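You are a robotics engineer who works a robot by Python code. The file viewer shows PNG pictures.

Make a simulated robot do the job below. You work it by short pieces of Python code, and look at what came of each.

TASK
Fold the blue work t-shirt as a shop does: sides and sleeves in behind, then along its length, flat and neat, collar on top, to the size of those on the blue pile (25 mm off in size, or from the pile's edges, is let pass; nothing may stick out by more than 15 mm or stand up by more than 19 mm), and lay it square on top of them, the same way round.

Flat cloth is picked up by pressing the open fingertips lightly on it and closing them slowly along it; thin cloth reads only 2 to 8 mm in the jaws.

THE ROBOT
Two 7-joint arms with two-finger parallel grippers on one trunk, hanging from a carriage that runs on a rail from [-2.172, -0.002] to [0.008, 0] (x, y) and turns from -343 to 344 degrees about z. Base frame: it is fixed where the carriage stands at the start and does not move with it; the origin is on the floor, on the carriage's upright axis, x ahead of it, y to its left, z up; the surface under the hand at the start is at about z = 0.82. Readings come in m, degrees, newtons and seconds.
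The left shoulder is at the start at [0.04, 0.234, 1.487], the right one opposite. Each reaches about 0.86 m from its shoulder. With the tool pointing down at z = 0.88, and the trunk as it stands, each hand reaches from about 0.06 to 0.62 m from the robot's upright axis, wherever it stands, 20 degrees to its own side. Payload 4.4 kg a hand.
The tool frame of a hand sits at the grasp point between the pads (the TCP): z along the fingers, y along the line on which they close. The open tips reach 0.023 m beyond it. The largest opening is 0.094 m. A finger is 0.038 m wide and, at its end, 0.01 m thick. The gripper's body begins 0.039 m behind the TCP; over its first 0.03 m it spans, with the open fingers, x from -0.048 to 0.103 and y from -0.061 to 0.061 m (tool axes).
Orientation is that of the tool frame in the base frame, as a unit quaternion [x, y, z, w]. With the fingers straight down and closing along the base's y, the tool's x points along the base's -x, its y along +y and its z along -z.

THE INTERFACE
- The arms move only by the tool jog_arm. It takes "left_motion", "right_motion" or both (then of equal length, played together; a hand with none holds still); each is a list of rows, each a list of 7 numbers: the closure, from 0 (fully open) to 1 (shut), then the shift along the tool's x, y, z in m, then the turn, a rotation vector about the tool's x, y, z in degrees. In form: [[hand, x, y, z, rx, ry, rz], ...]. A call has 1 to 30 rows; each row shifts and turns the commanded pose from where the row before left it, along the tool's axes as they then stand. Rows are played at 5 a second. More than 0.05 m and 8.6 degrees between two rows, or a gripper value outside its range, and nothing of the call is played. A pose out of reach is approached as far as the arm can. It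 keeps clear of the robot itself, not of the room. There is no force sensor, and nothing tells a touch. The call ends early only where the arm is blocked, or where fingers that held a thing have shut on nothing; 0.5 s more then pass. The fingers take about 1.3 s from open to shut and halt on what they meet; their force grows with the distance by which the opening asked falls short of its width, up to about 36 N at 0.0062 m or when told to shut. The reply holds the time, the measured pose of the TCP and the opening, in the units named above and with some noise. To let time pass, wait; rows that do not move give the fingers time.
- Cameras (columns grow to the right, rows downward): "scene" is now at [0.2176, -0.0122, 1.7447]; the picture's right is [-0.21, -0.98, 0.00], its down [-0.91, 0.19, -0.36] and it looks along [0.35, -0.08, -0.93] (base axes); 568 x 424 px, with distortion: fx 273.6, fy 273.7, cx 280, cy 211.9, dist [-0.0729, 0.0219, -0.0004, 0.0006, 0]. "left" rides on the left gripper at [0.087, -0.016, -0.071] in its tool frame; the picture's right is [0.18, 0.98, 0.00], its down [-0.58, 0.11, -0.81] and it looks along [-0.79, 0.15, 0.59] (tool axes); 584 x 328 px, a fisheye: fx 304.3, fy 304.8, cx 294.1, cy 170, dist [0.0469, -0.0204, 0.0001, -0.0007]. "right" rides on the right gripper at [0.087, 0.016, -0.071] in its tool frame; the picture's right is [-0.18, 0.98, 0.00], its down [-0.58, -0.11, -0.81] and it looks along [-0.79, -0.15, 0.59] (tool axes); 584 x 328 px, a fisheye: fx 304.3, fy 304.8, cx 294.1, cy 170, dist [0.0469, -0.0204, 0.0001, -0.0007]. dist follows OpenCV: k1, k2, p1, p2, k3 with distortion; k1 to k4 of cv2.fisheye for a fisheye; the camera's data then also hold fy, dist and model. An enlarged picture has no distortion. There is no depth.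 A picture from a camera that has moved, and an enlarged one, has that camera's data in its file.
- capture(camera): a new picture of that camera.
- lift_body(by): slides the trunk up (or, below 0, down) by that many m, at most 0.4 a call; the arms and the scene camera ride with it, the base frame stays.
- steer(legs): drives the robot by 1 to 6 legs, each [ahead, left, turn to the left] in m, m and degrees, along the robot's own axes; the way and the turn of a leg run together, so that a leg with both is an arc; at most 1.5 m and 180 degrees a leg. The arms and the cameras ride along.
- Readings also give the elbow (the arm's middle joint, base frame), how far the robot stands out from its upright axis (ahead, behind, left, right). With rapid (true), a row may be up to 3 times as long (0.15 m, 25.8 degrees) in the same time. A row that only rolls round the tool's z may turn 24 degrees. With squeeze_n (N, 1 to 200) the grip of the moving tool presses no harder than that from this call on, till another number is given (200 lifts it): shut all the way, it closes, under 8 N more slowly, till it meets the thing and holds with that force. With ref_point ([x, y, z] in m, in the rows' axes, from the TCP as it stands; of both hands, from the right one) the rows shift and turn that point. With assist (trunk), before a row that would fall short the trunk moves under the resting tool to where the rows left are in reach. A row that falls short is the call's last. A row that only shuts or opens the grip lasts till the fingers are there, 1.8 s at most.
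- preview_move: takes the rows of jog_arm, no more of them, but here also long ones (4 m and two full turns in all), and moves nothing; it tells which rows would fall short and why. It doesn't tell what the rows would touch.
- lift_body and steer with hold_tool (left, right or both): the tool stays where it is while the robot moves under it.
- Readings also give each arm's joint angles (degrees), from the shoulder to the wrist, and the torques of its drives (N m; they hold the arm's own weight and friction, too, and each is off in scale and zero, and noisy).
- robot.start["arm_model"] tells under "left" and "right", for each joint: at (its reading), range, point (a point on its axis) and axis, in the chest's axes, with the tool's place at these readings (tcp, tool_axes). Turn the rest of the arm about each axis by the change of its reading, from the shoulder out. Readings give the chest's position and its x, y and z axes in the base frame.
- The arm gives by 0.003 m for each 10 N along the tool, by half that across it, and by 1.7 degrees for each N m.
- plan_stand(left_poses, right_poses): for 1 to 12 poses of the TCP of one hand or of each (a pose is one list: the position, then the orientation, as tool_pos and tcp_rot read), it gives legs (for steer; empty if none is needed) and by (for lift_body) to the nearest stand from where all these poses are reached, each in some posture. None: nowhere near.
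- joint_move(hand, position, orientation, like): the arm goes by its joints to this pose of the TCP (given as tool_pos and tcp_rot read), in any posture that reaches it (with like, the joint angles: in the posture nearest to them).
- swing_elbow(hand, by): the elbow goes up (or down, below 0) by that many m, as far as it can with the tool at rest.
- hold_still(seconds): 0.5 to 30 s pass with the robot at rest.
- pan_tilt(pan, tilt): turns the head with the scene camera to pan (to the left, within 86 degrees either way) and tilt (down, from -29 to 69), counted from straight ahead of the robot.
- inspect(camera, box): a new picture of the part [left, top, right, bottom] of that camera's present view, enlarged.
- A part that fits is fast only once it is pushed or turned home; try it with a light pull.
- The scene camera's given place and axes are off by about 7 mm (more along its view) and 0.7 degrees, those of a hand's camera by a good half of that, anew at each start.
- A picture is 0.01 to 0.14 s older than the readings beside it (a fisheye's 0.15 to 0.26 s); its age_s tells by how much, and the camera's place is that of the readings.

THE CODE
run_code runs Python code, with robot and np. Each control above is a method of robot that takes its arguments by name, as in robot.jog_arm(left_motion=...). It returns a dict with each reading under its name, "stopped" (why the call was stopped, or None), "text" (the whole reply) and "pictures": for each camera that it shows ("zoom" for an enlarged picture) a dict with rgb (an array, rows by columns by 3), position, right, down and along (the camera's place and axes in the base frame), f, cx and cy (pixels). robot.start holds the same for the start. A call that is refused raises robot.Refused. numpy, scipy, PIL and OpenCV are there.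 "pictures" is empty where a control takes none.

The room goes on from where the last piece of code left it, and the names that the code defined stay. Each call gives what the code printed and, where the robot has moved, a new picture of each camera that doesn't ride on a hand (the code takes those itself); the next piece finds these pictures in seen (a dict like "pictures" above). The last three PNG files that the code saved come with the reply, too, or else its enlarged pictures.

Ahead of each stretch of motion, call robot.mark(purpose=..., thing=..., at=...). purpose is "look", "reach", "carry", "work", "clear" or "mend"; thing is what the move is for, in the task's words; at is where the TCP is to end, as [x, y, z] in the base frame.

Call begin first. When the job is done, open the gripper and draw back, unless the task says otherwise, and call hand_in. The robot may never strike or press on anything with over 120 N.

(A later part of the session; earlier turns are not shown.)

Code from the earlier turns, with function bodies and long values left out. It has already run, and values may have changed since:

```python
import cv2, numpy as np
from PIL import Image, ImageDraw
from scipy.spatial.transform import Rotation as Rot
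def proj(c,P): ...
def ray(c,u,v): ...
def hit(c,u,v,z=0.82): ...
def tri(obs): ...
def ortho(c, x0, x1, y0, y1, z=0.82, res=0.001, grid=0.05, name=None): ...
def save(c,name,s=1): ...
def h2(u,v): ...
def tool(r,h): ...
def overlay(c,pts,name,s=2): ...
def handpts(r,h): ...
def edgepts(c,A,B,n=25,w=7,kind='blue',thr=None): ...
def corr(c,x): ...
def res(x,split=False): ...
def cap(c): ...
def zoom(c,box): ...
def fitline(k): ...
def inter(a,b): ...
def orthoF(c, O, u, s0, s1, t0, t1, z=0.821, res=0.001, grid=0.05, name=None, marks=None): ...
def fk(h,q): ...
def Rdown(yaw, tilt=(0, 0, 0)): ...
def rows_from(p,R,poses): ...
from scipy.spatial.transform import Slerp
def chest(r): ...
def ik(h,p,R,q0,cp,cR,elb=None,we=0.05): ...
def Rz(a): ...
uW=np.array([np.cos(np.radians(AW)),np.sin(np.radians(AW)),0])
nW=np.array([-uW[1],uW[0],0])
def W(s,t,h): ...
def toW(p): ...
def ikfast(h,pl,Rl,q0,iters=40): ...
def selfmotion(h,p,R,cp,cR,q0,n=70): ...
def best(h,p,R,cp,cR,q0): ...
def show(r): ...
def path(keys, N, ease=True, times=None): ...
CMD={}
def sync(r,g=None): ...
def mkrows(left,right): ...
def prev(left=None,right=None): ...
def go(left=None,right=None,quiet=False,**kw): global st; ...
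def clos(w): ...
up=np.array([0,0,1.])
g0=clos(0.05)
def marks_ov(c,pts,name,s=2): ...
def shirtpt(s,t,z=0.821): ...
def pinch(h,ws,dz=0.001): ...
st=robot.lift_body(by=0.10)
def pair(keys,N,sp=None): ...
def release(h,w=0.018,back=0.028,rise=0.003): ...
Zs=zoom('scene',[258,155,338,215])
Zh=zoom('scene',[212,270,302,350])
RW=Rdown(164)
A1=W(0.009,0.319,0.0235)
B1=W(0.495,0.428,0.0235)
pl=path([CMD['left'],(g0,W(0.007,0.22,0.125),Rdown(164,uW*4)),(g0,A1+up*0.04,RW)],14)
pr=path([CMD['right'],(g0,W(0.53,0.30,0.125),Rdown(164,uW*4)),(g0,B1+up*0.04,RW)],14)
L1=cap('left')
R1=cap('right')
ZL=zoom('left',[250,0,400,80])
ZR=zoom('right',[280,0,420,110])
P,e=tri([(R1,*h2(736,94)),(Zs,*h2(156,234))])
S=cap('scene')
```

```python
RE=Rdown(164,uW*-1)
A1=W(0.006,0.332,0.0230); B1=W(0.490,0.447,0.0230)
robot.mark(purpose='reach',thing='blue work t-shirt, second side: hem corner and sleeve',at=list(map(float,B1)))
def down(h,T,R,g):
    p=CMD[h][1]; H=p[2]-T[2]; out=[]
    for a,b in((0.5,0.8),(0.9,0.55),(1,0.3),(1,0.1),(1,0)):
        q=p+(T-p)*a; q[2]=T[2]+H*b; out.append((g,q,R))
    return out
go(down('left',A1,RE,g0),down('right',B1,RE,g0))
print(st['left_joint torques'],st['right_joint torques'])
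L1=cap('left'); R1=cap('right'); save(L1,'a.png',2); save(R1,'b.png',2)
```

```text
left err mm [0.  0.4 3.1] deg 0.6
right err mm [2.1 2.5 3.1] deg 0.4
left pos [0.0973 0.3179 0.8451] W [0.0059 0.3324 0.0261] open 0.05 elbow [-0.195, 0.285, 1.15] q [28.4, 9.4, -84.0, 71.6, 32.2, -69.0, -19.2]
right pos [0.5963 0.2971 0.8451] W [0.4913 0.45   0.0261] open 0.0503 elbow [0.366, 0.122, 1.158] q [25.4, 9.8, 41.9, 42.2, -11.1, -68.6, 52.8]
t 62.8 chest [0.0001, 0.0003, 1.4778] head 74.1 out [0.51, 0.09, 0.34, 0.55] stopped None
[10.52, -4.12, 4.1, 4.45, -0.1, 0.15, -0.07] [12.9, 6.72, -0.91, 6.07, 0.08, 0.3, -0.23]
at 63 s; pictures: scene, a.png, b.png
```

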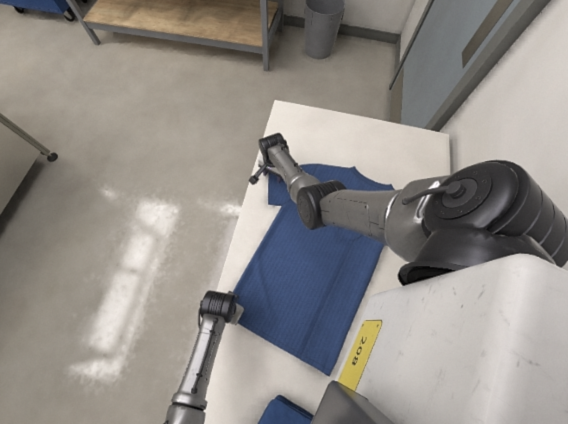

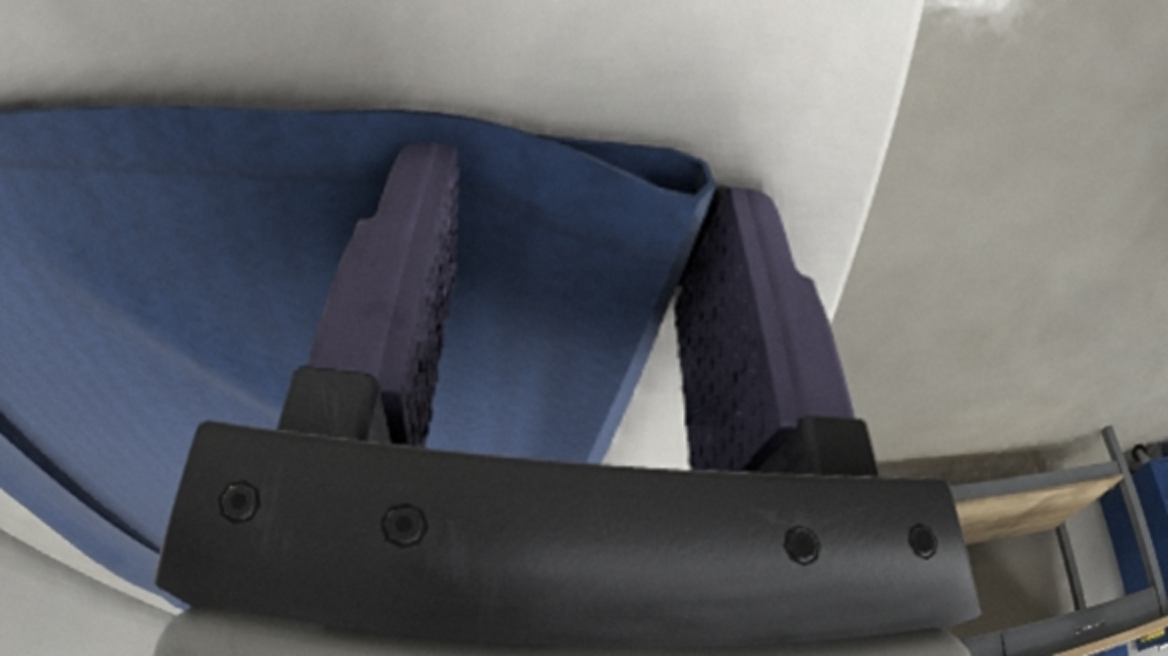

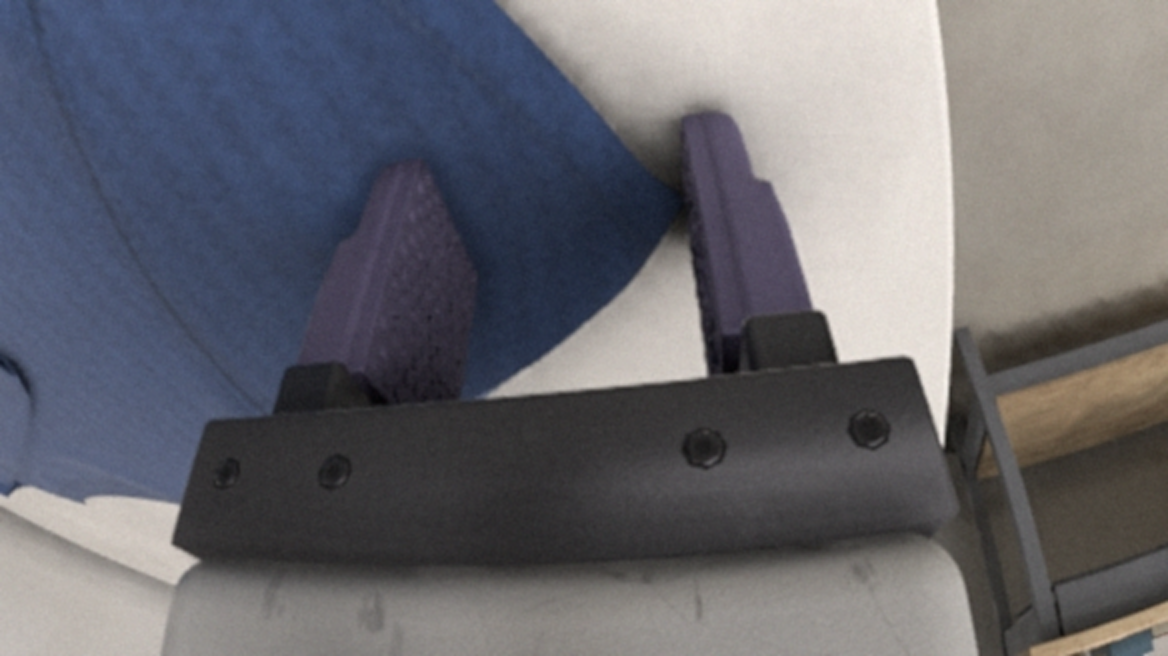

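```python
robot.mark(purpose='work',thing='blue work t-shirt: pinch the second side',at=list(map(float,B1-nW*0.016)))
def pinch2(h,w0,shift,dz=0.0,R2=None,step=0.0045):
    g,p,R=CMD[h]; ws=list(np.arange(w0-step,0.0125,-step))+[0.0]
    n=len(ws); out=[]
    sl=Slerp([0,1],Rot.from_matrix([R,R if R2 is None else R2]))
    for i,w in enumerate(ws):
        a=(i+1)/n; out.append((clos(w),p+shift*a+up*dz*a,sl(a).as_matrix()))
    return out+[out[-1]]
go(pinch2('left',0.05,-nW*0.015,R2=RW),pinch2('right',0.05,-nW*0.016,R2=RW))
L1=cap('left'); R1=cap('right'); save(zoom('left',[200,20,380,130]),'a.png',2); save(zoom('right',[170,20,370,160]),'b.png',2)
S=cap('scene'); orthoF(S,[0,0],uW[:2],-0.15,0.8,-0.15,0.6,z=0.824,name='o.png');
```

```text
left err mm [1.6 1.7 3.4] deg 0.4
right err mm [2.5 3.  3.6] deg 0.3
left pos [0.0947 0.3048 0.8454] W [0.007  0.3191 0.0264] open 0.0048 elbow [-0.2, 0.28, 1.146] q [27.3, 10.1, -84.6, 73.9, 30.1, -69.7, -17.2]
right pos [0.5923 0.2822 0.8456] W [0.4916 0.4345 0.0266] open 0.0044 elbow [0.351, 0.107, 1.145] q [22.0, 8.1, 42.7, 48.6, -9.7, -70.1, 51.0]
t 65.1 chest [0.0003, 0.0004, 1.4775] head 74.1 out [0.49, 0.09, 0.34, 0.55] stopped None
at 65 s; pictures: scene, a.png, b.png, o.png
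```

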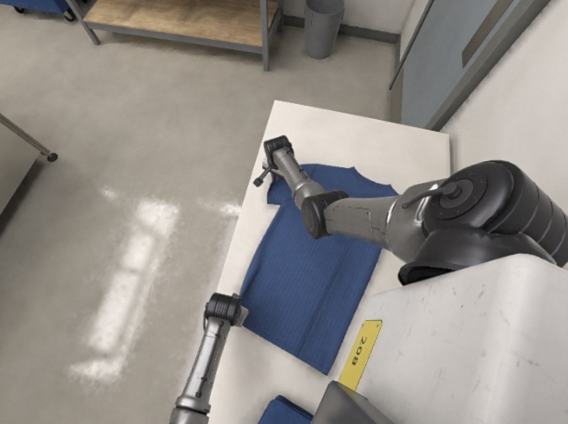

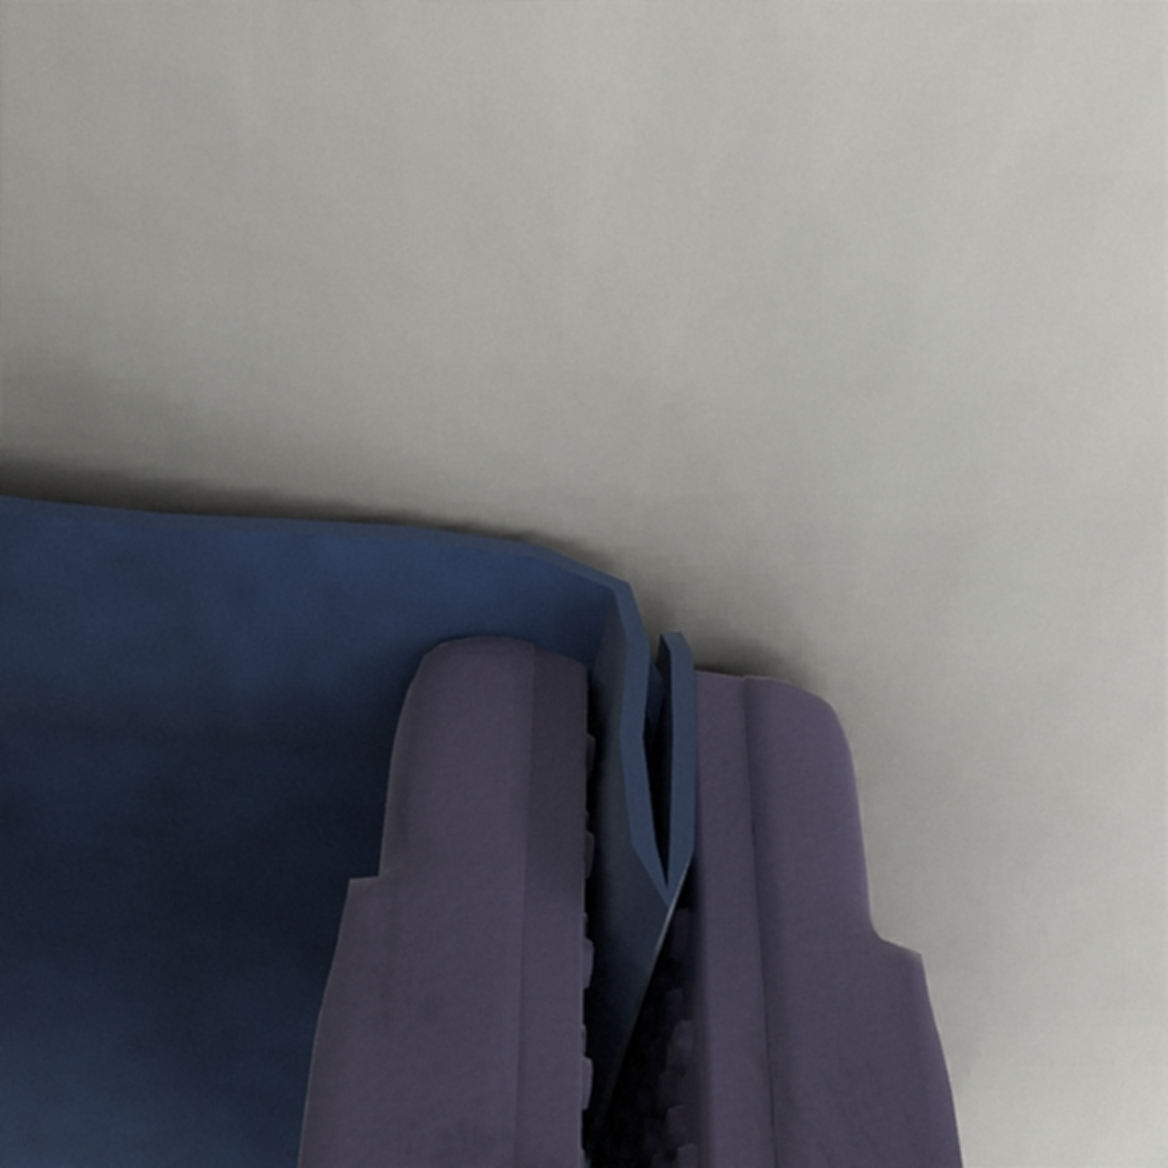

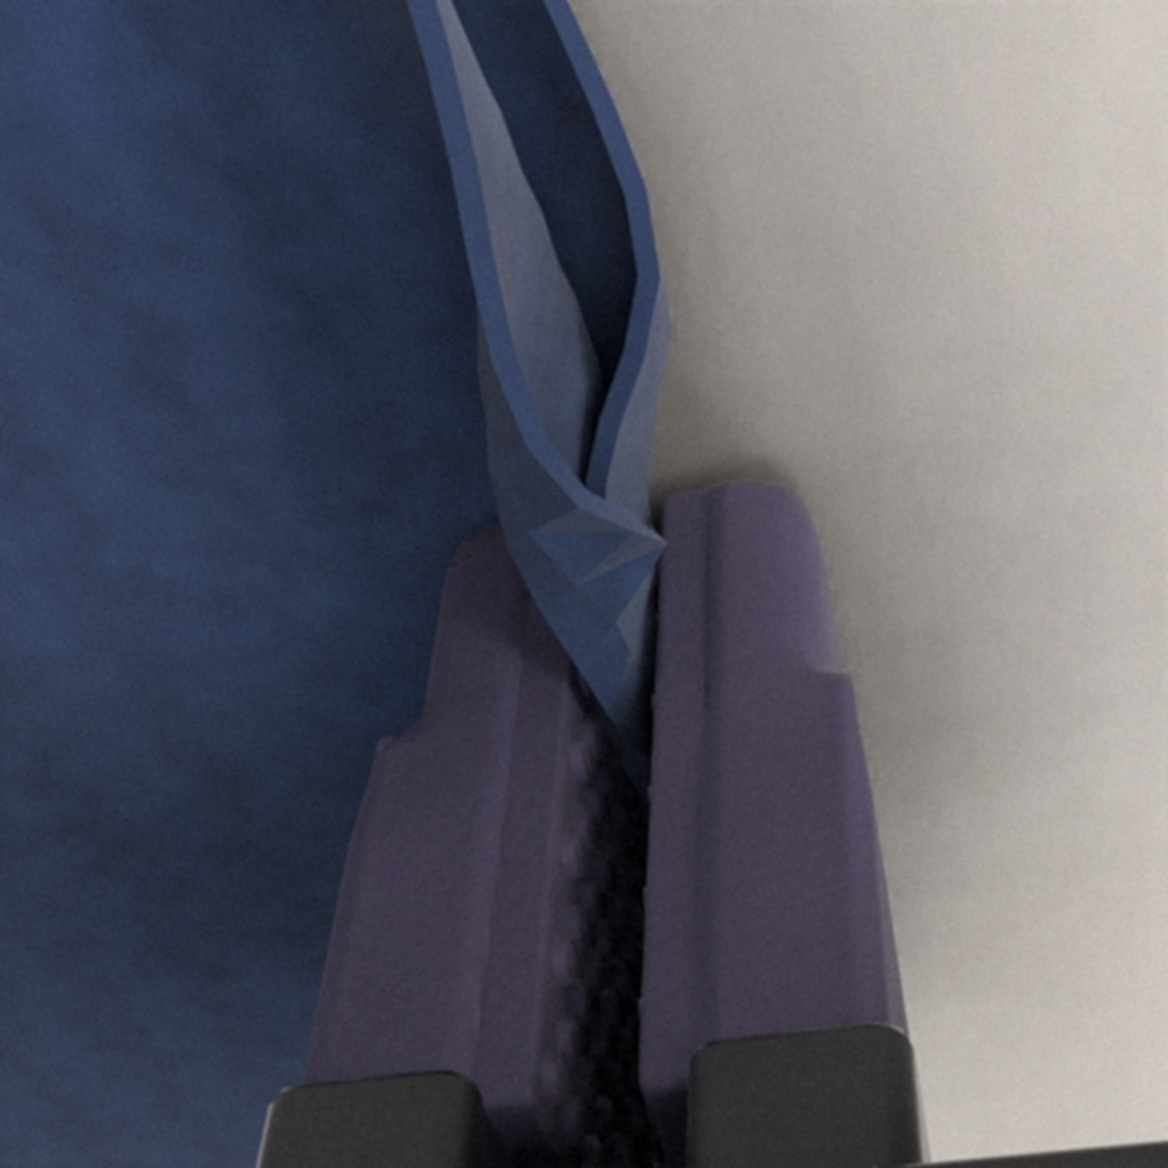

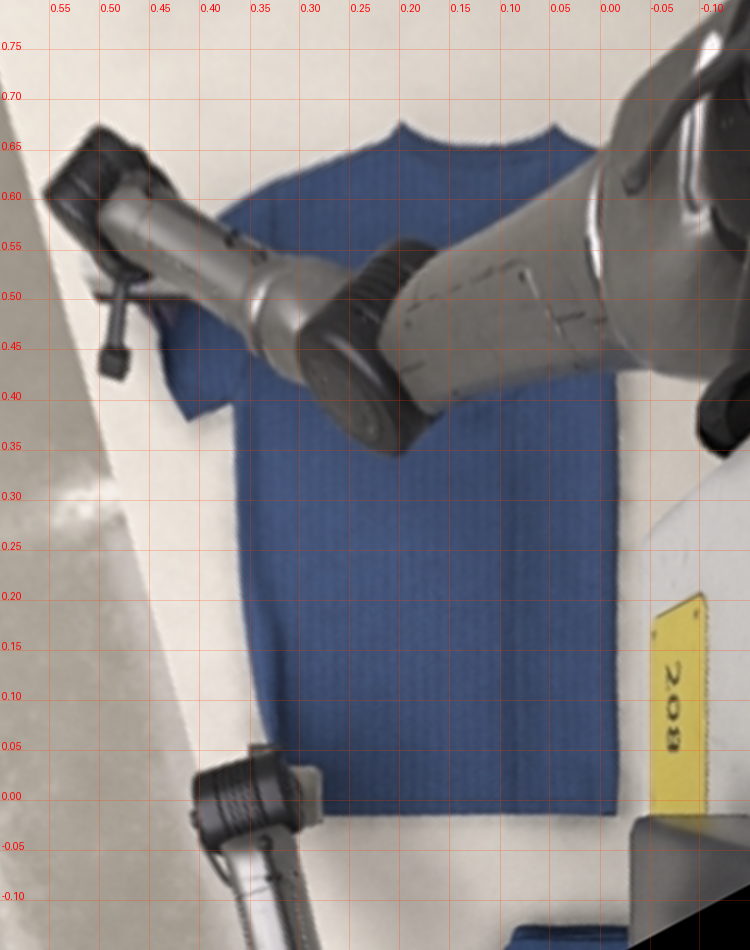

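```python
def arc(s,t0,t1,hmax,h0,h1,tl1,N,yaw=164,tl0=0):
    w=np.ones(N); k=3; w[:k]=np.arange(1,k+1)/(k+1); w[-k:]=np.arange(k,0,-1)/(k+1); a=np.cumsum(w)/w.sum(); out=[]
    for f in a:
        th=np.pi*f; t=(t0+t1)/2+(t0-t1)/2*np.cos(th); h=h0+(h1-h0)*f+hmax*np.sin(th)
        tl=tl0+(tl1-tl0)*np.clip((f-0.25)/0.7,0,1)
        R=Rdown(yaw,uW*tl); out.append((1,W(s,t,h)-R[:,2]*0.023,R))
    return out
pl=arc(0.006,0.318,0.211,0.046,0.003,0.020,40,18); pr=arc(0.4915,0.432,0.096,0.142,0.003,0.022,40,18)
robot.mark(purpose='work',thing='blue work t-shirt: fold the second side and sleeve in',at=list(map(float,pr[-1][1])))
prev(pl,pr); go(pl,pr)
L1=cap('left'); R1=cap('right'); save(L1,'a.png',2); save(R1,'b.png',2)
S=cap('scene'); orthoF(S,[0,0],uW[:2],-0.15,0.8,-0.15,0.6,z=0.826,name='o.png');
```

```text
left_motion 18 max step 0.013 rot 3.8
right_motion 18 max step 0.037 rot 3.8
every row is in reach
left err mm [0.2 0.2 1.2] deg 0.5
right err mm [ 0.1  1.6 -0. ] deg 0.4
left pos [0.0601 0.1872 0.8578] W [0.0062 0.1965 0.0388] open 0.0048 elbow [-0.243, 0.201, 1.116] q [14.5, 13.0, -102.2, 86.4, -28.3, -81.0, 18.5]
right pos [ 0.4949 -0.0558  0.8586] W [0.4911 0.0828 0.0396] open 0.0041 elbow [0.171, -0.124, 1.12] q [-18.9, -10.0, 73.4, 84.6, 59.5, -67.7, -4.6]
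t 69.2 chest [0.0, 0.0002, 1.4771] head 74.1 out [0.25, 0.14, 0.36, 0.54] stopped None
at 69 s; pictures: scene, a.png, b.png, o.png
```

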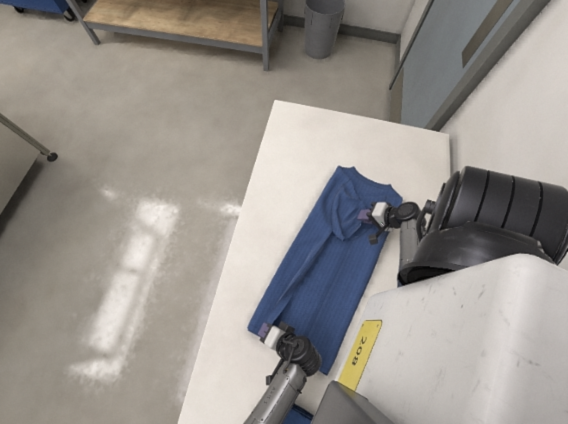

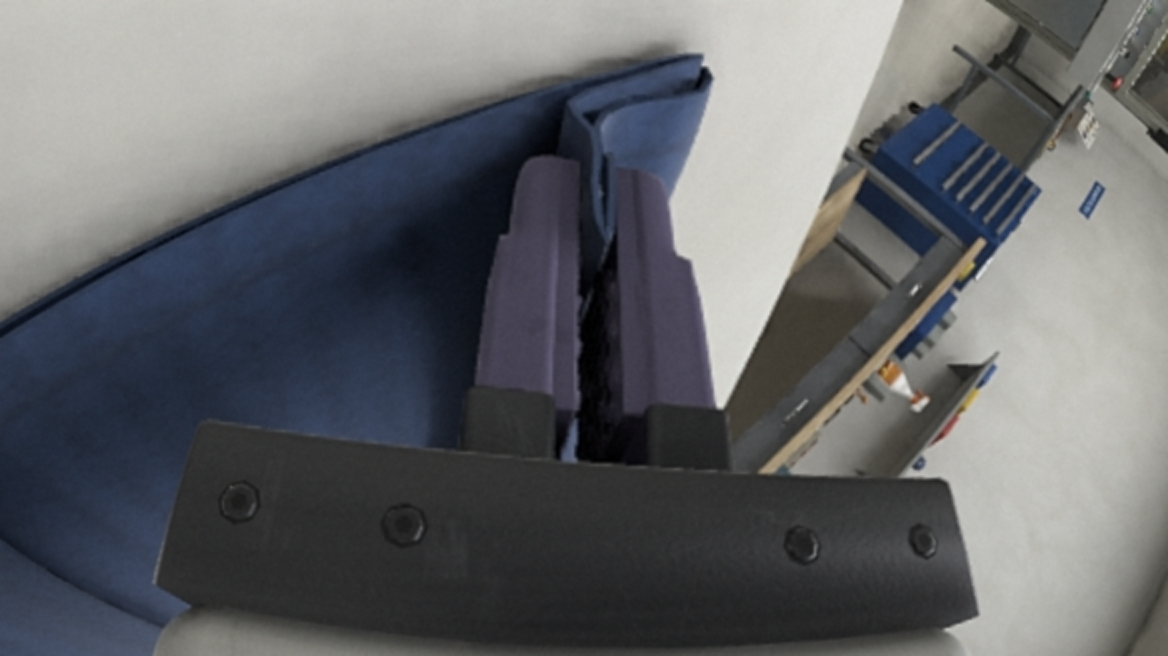

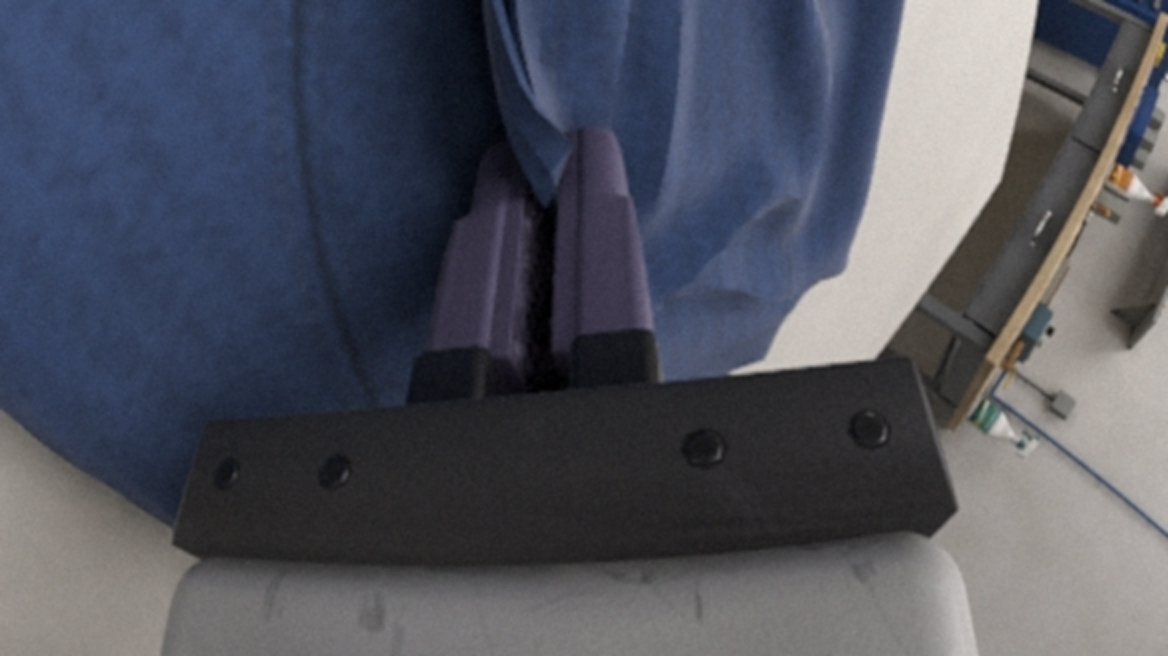

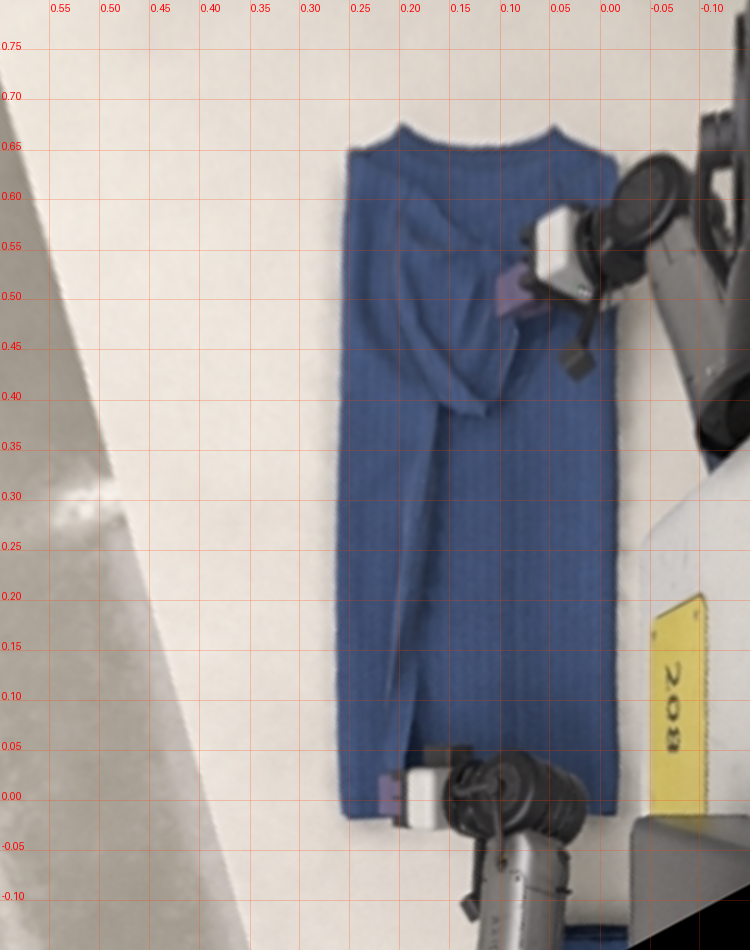

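```python
save(zoom('scene',[305,160,405,255]),'z.png',2); save(zoom('right',[220,0,480,200]),'b.png',2); save(zoom('scene',[240,260,350,380]),'a.png',2)
```

```text
at 69 s; pictures: z.png, b.png, a.png
```

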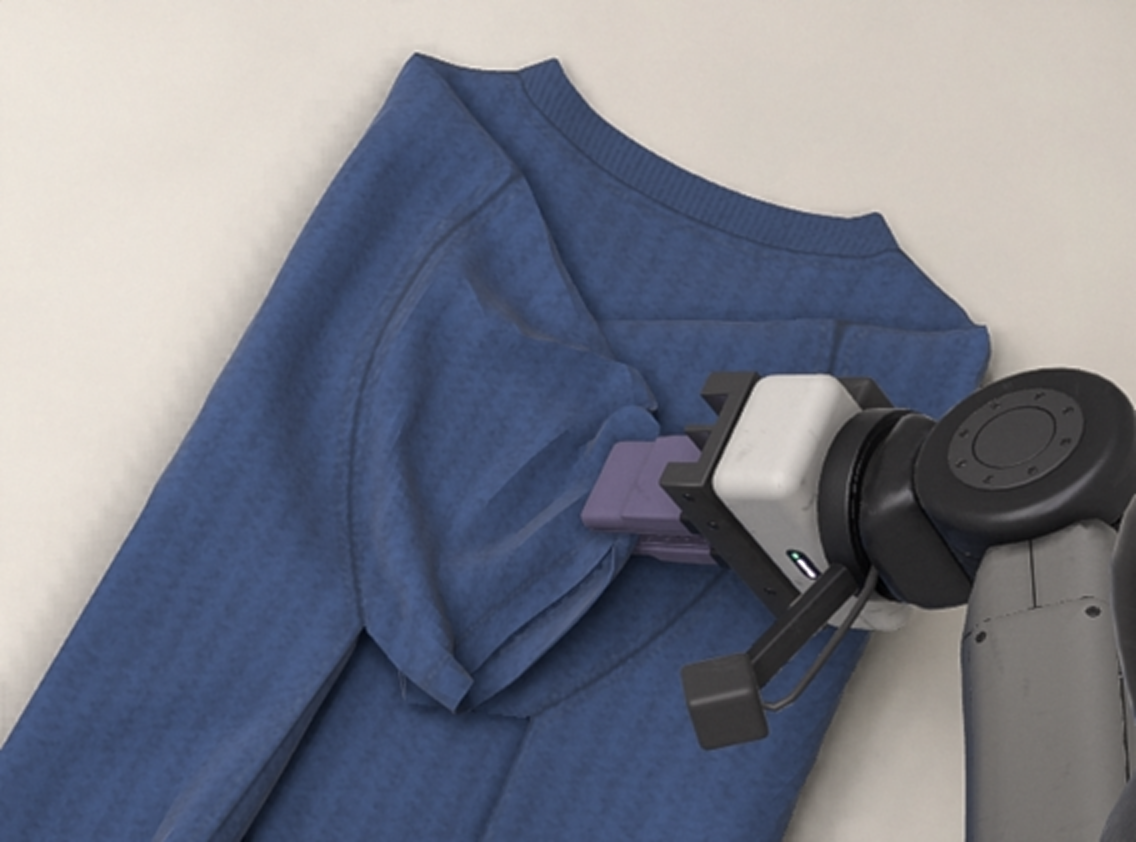

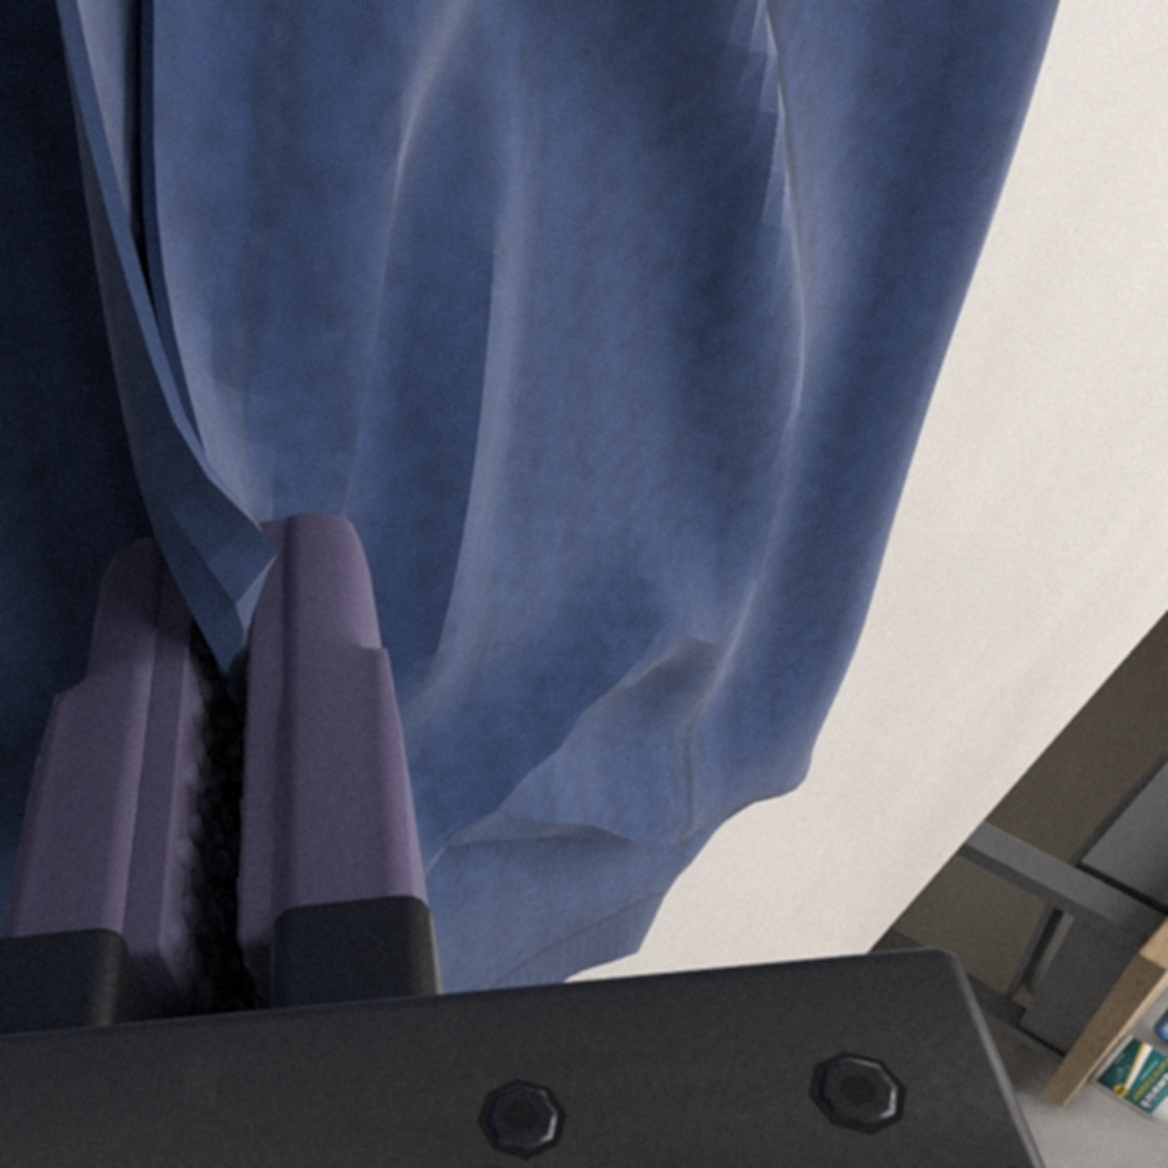

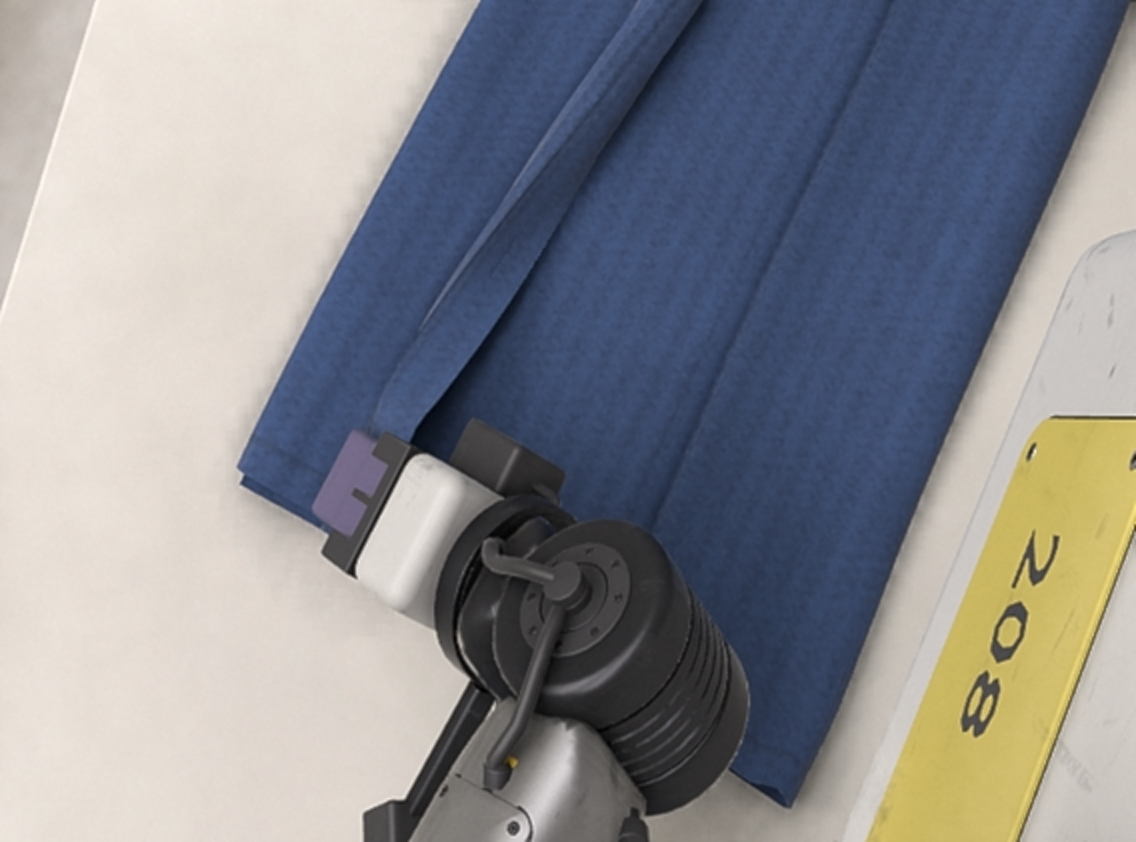

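```python
robot.mark(purpose='clear',thing='blue work t-shirt',at=list(map(float,W(0.47,0.04,0.15))))
def release(h,w=0.022,out=0.035,dirn=None,rise=0.003):
    g,p,R=CMD[h]; d=-nW if dirn is None else dirn
    return [(clos(w),p+d*0.002+up*rise*0.3,R),(clos(w),p+d*0.004+up*rise,R),(clos(w),p+d*out*0.4+up*(rise+0.002),R),(clos(w),p+d*out*0.8+up*(rise+0.008),R),(clos(w),p+d*out+up*(rise+0.025),R)]
pl=release('left'); pr=release('right')
pl+=path([pl[-1],(clos(0.035),W(-0.005,0.16,0.11),Rdown(164,uW*25)),(g0,W(-0.03,0.19,0.15),Rdown(164,uW*8))],6,ease=False)
pr+=path([pr[-1],(clos(0.035),W(0.49,0.035,0.11),Rdown(164,uW*25)),(g0,W(0.47,0.02,0.15),Rdown(164,uW*8))],6,ease=False)
prev(pl,pr); go(pl,pr)
S=cap('scene'); orthoF(S,[0,0],uW[:2],-0.15,0.8,-0.15,0.6,z=0.826,name='o.png');
save(zoom('scene',[305,160,405,255]),'z.png',2); L1=cap('left'); R1=cap('right')
Image.fromarray(cv2.resize(np.vstack([L1['rgb'],R1['rgb']]),None,fx=1.7,fy=1.7,interpolation=cv2.INTER_CUBIC)).save('a.png')
```

```text
left_motion 11 max step 0.019 rot 5.6
right_motion 11 max step 0.018 rot 5.3
every row is in reach
left err mm [-0.  -0.9  1.3] deg 0.2
right err mm [-0.3  1.  -0.9] deg 0.4
left pos [0.0235 0.19   0.9703] W [-0.0298  0.1891  0.1513] open 0.0503 elbow [-0.299, 0.251, 1.142] q [19.7, 23.7, -89.7, 116.9, 11.6, -93.2, 0.2]
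right pos [ 0.457  -0.1093  0.9681] W [0.4694 0.0209 0.1491] open 0.0503 elbow [0.134, -0.207, 1.164] q [-35.3, -11.6, 60.4, 116.7, 31.9, -84.3, 31.6]
t 71.9 chest [0.0, -0.0001, 1.4768] head 74.1 out [0.25, 0.24, 0.42, 0.52] stopped None
at 72 s; pictures: scene, o.png, z.png, a.png
```

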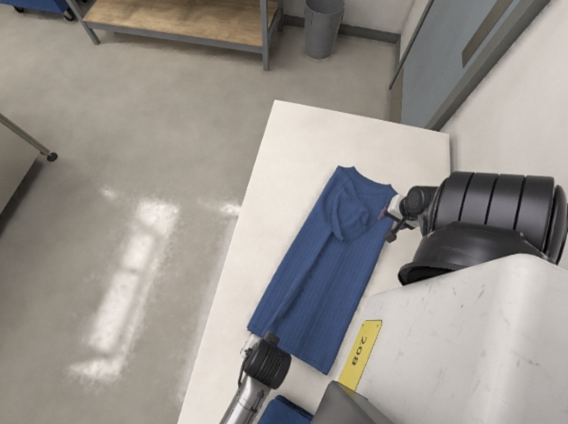

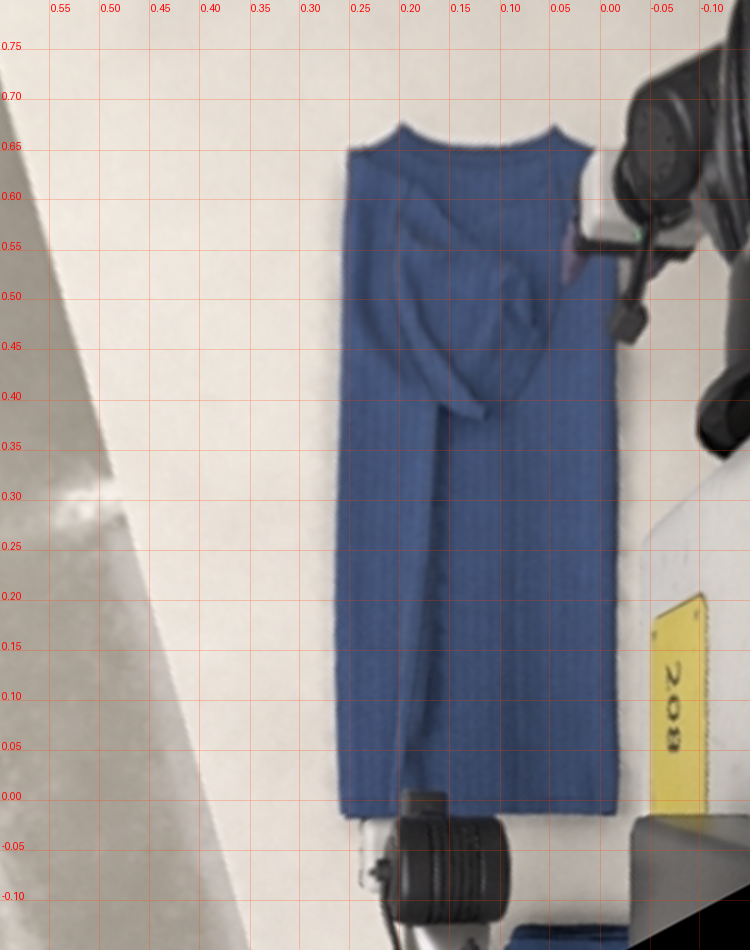

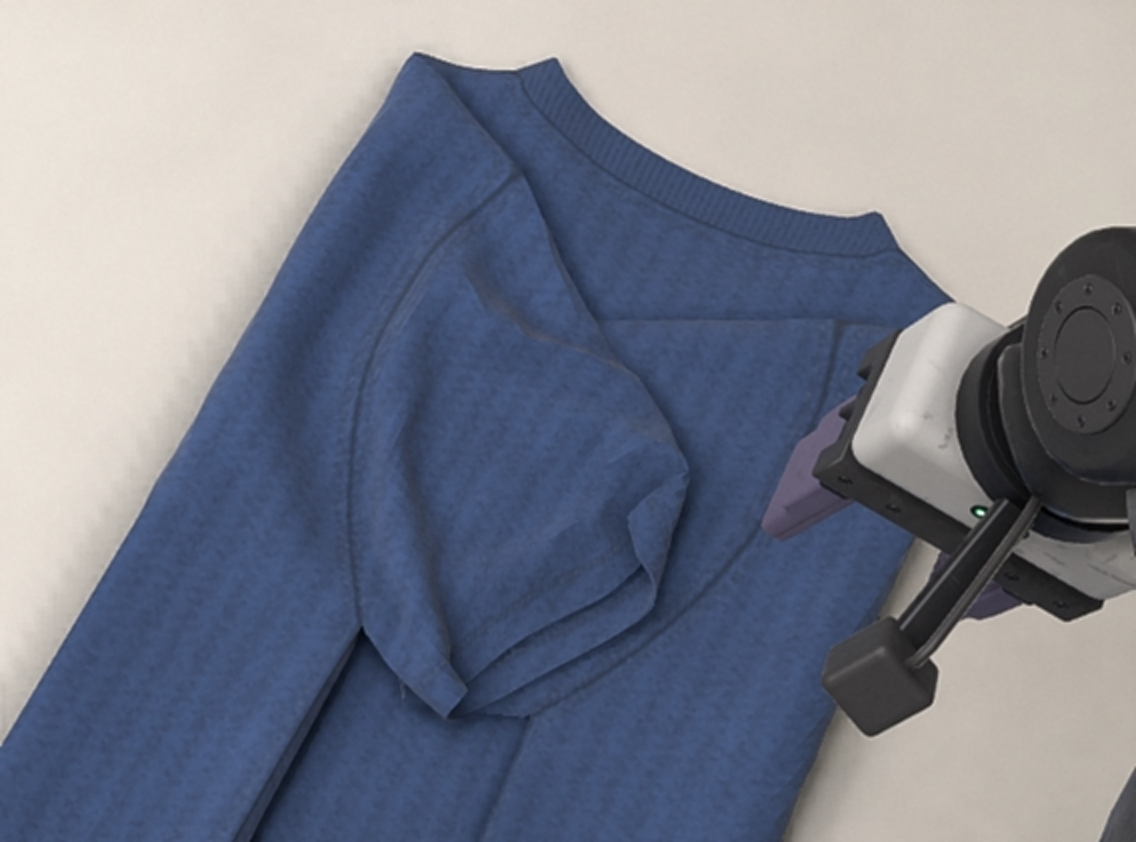

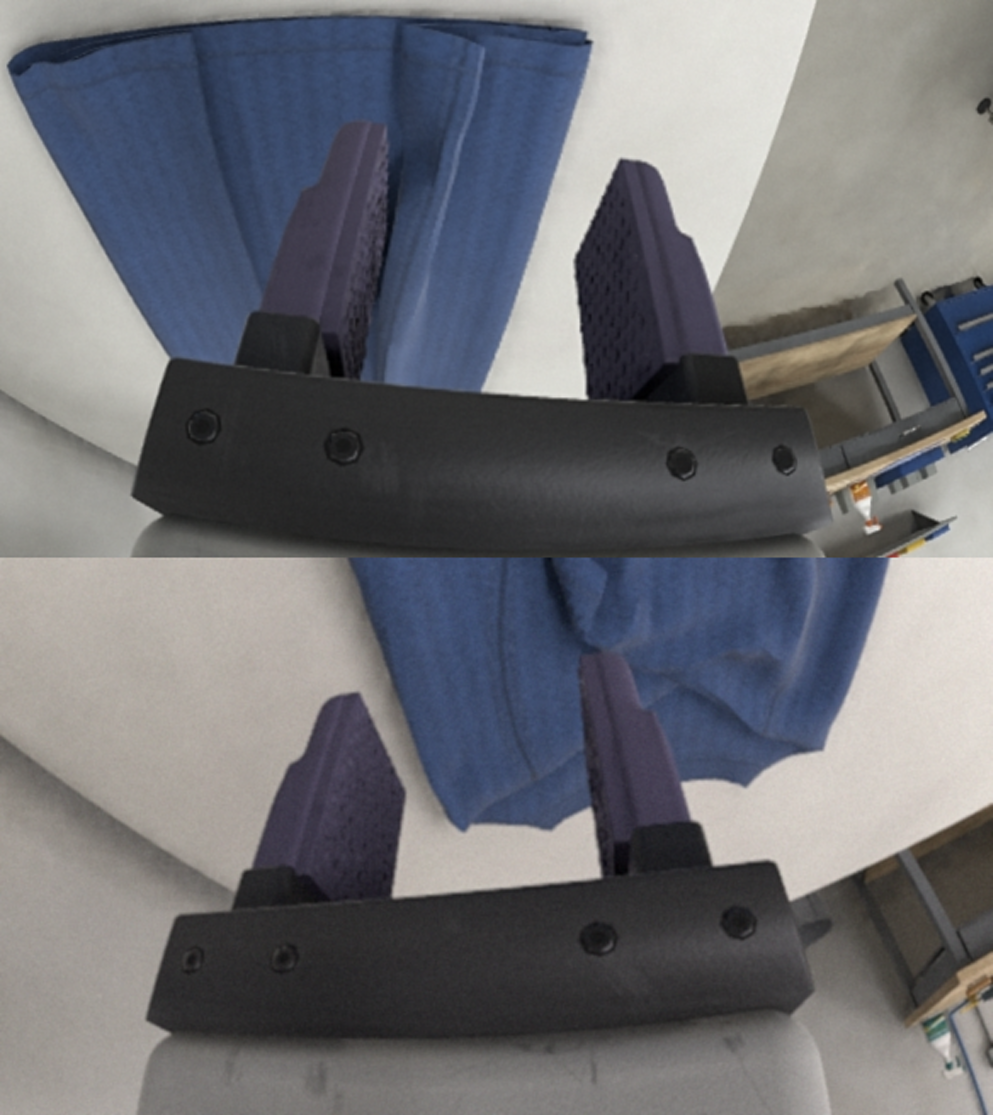

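```python
ZL=zoom('left',[190,0,370,130]); save(ZL,'a.png',2)
ZR=zoom('right',[290,0,510,150]); save(ZR,'b.png',2)
Zs=zoom('scene',[240,250,340,350]); save(Zs,'z.png',2)
```

```text
at 72 s; pictures: a.png, b.png, z.png
```

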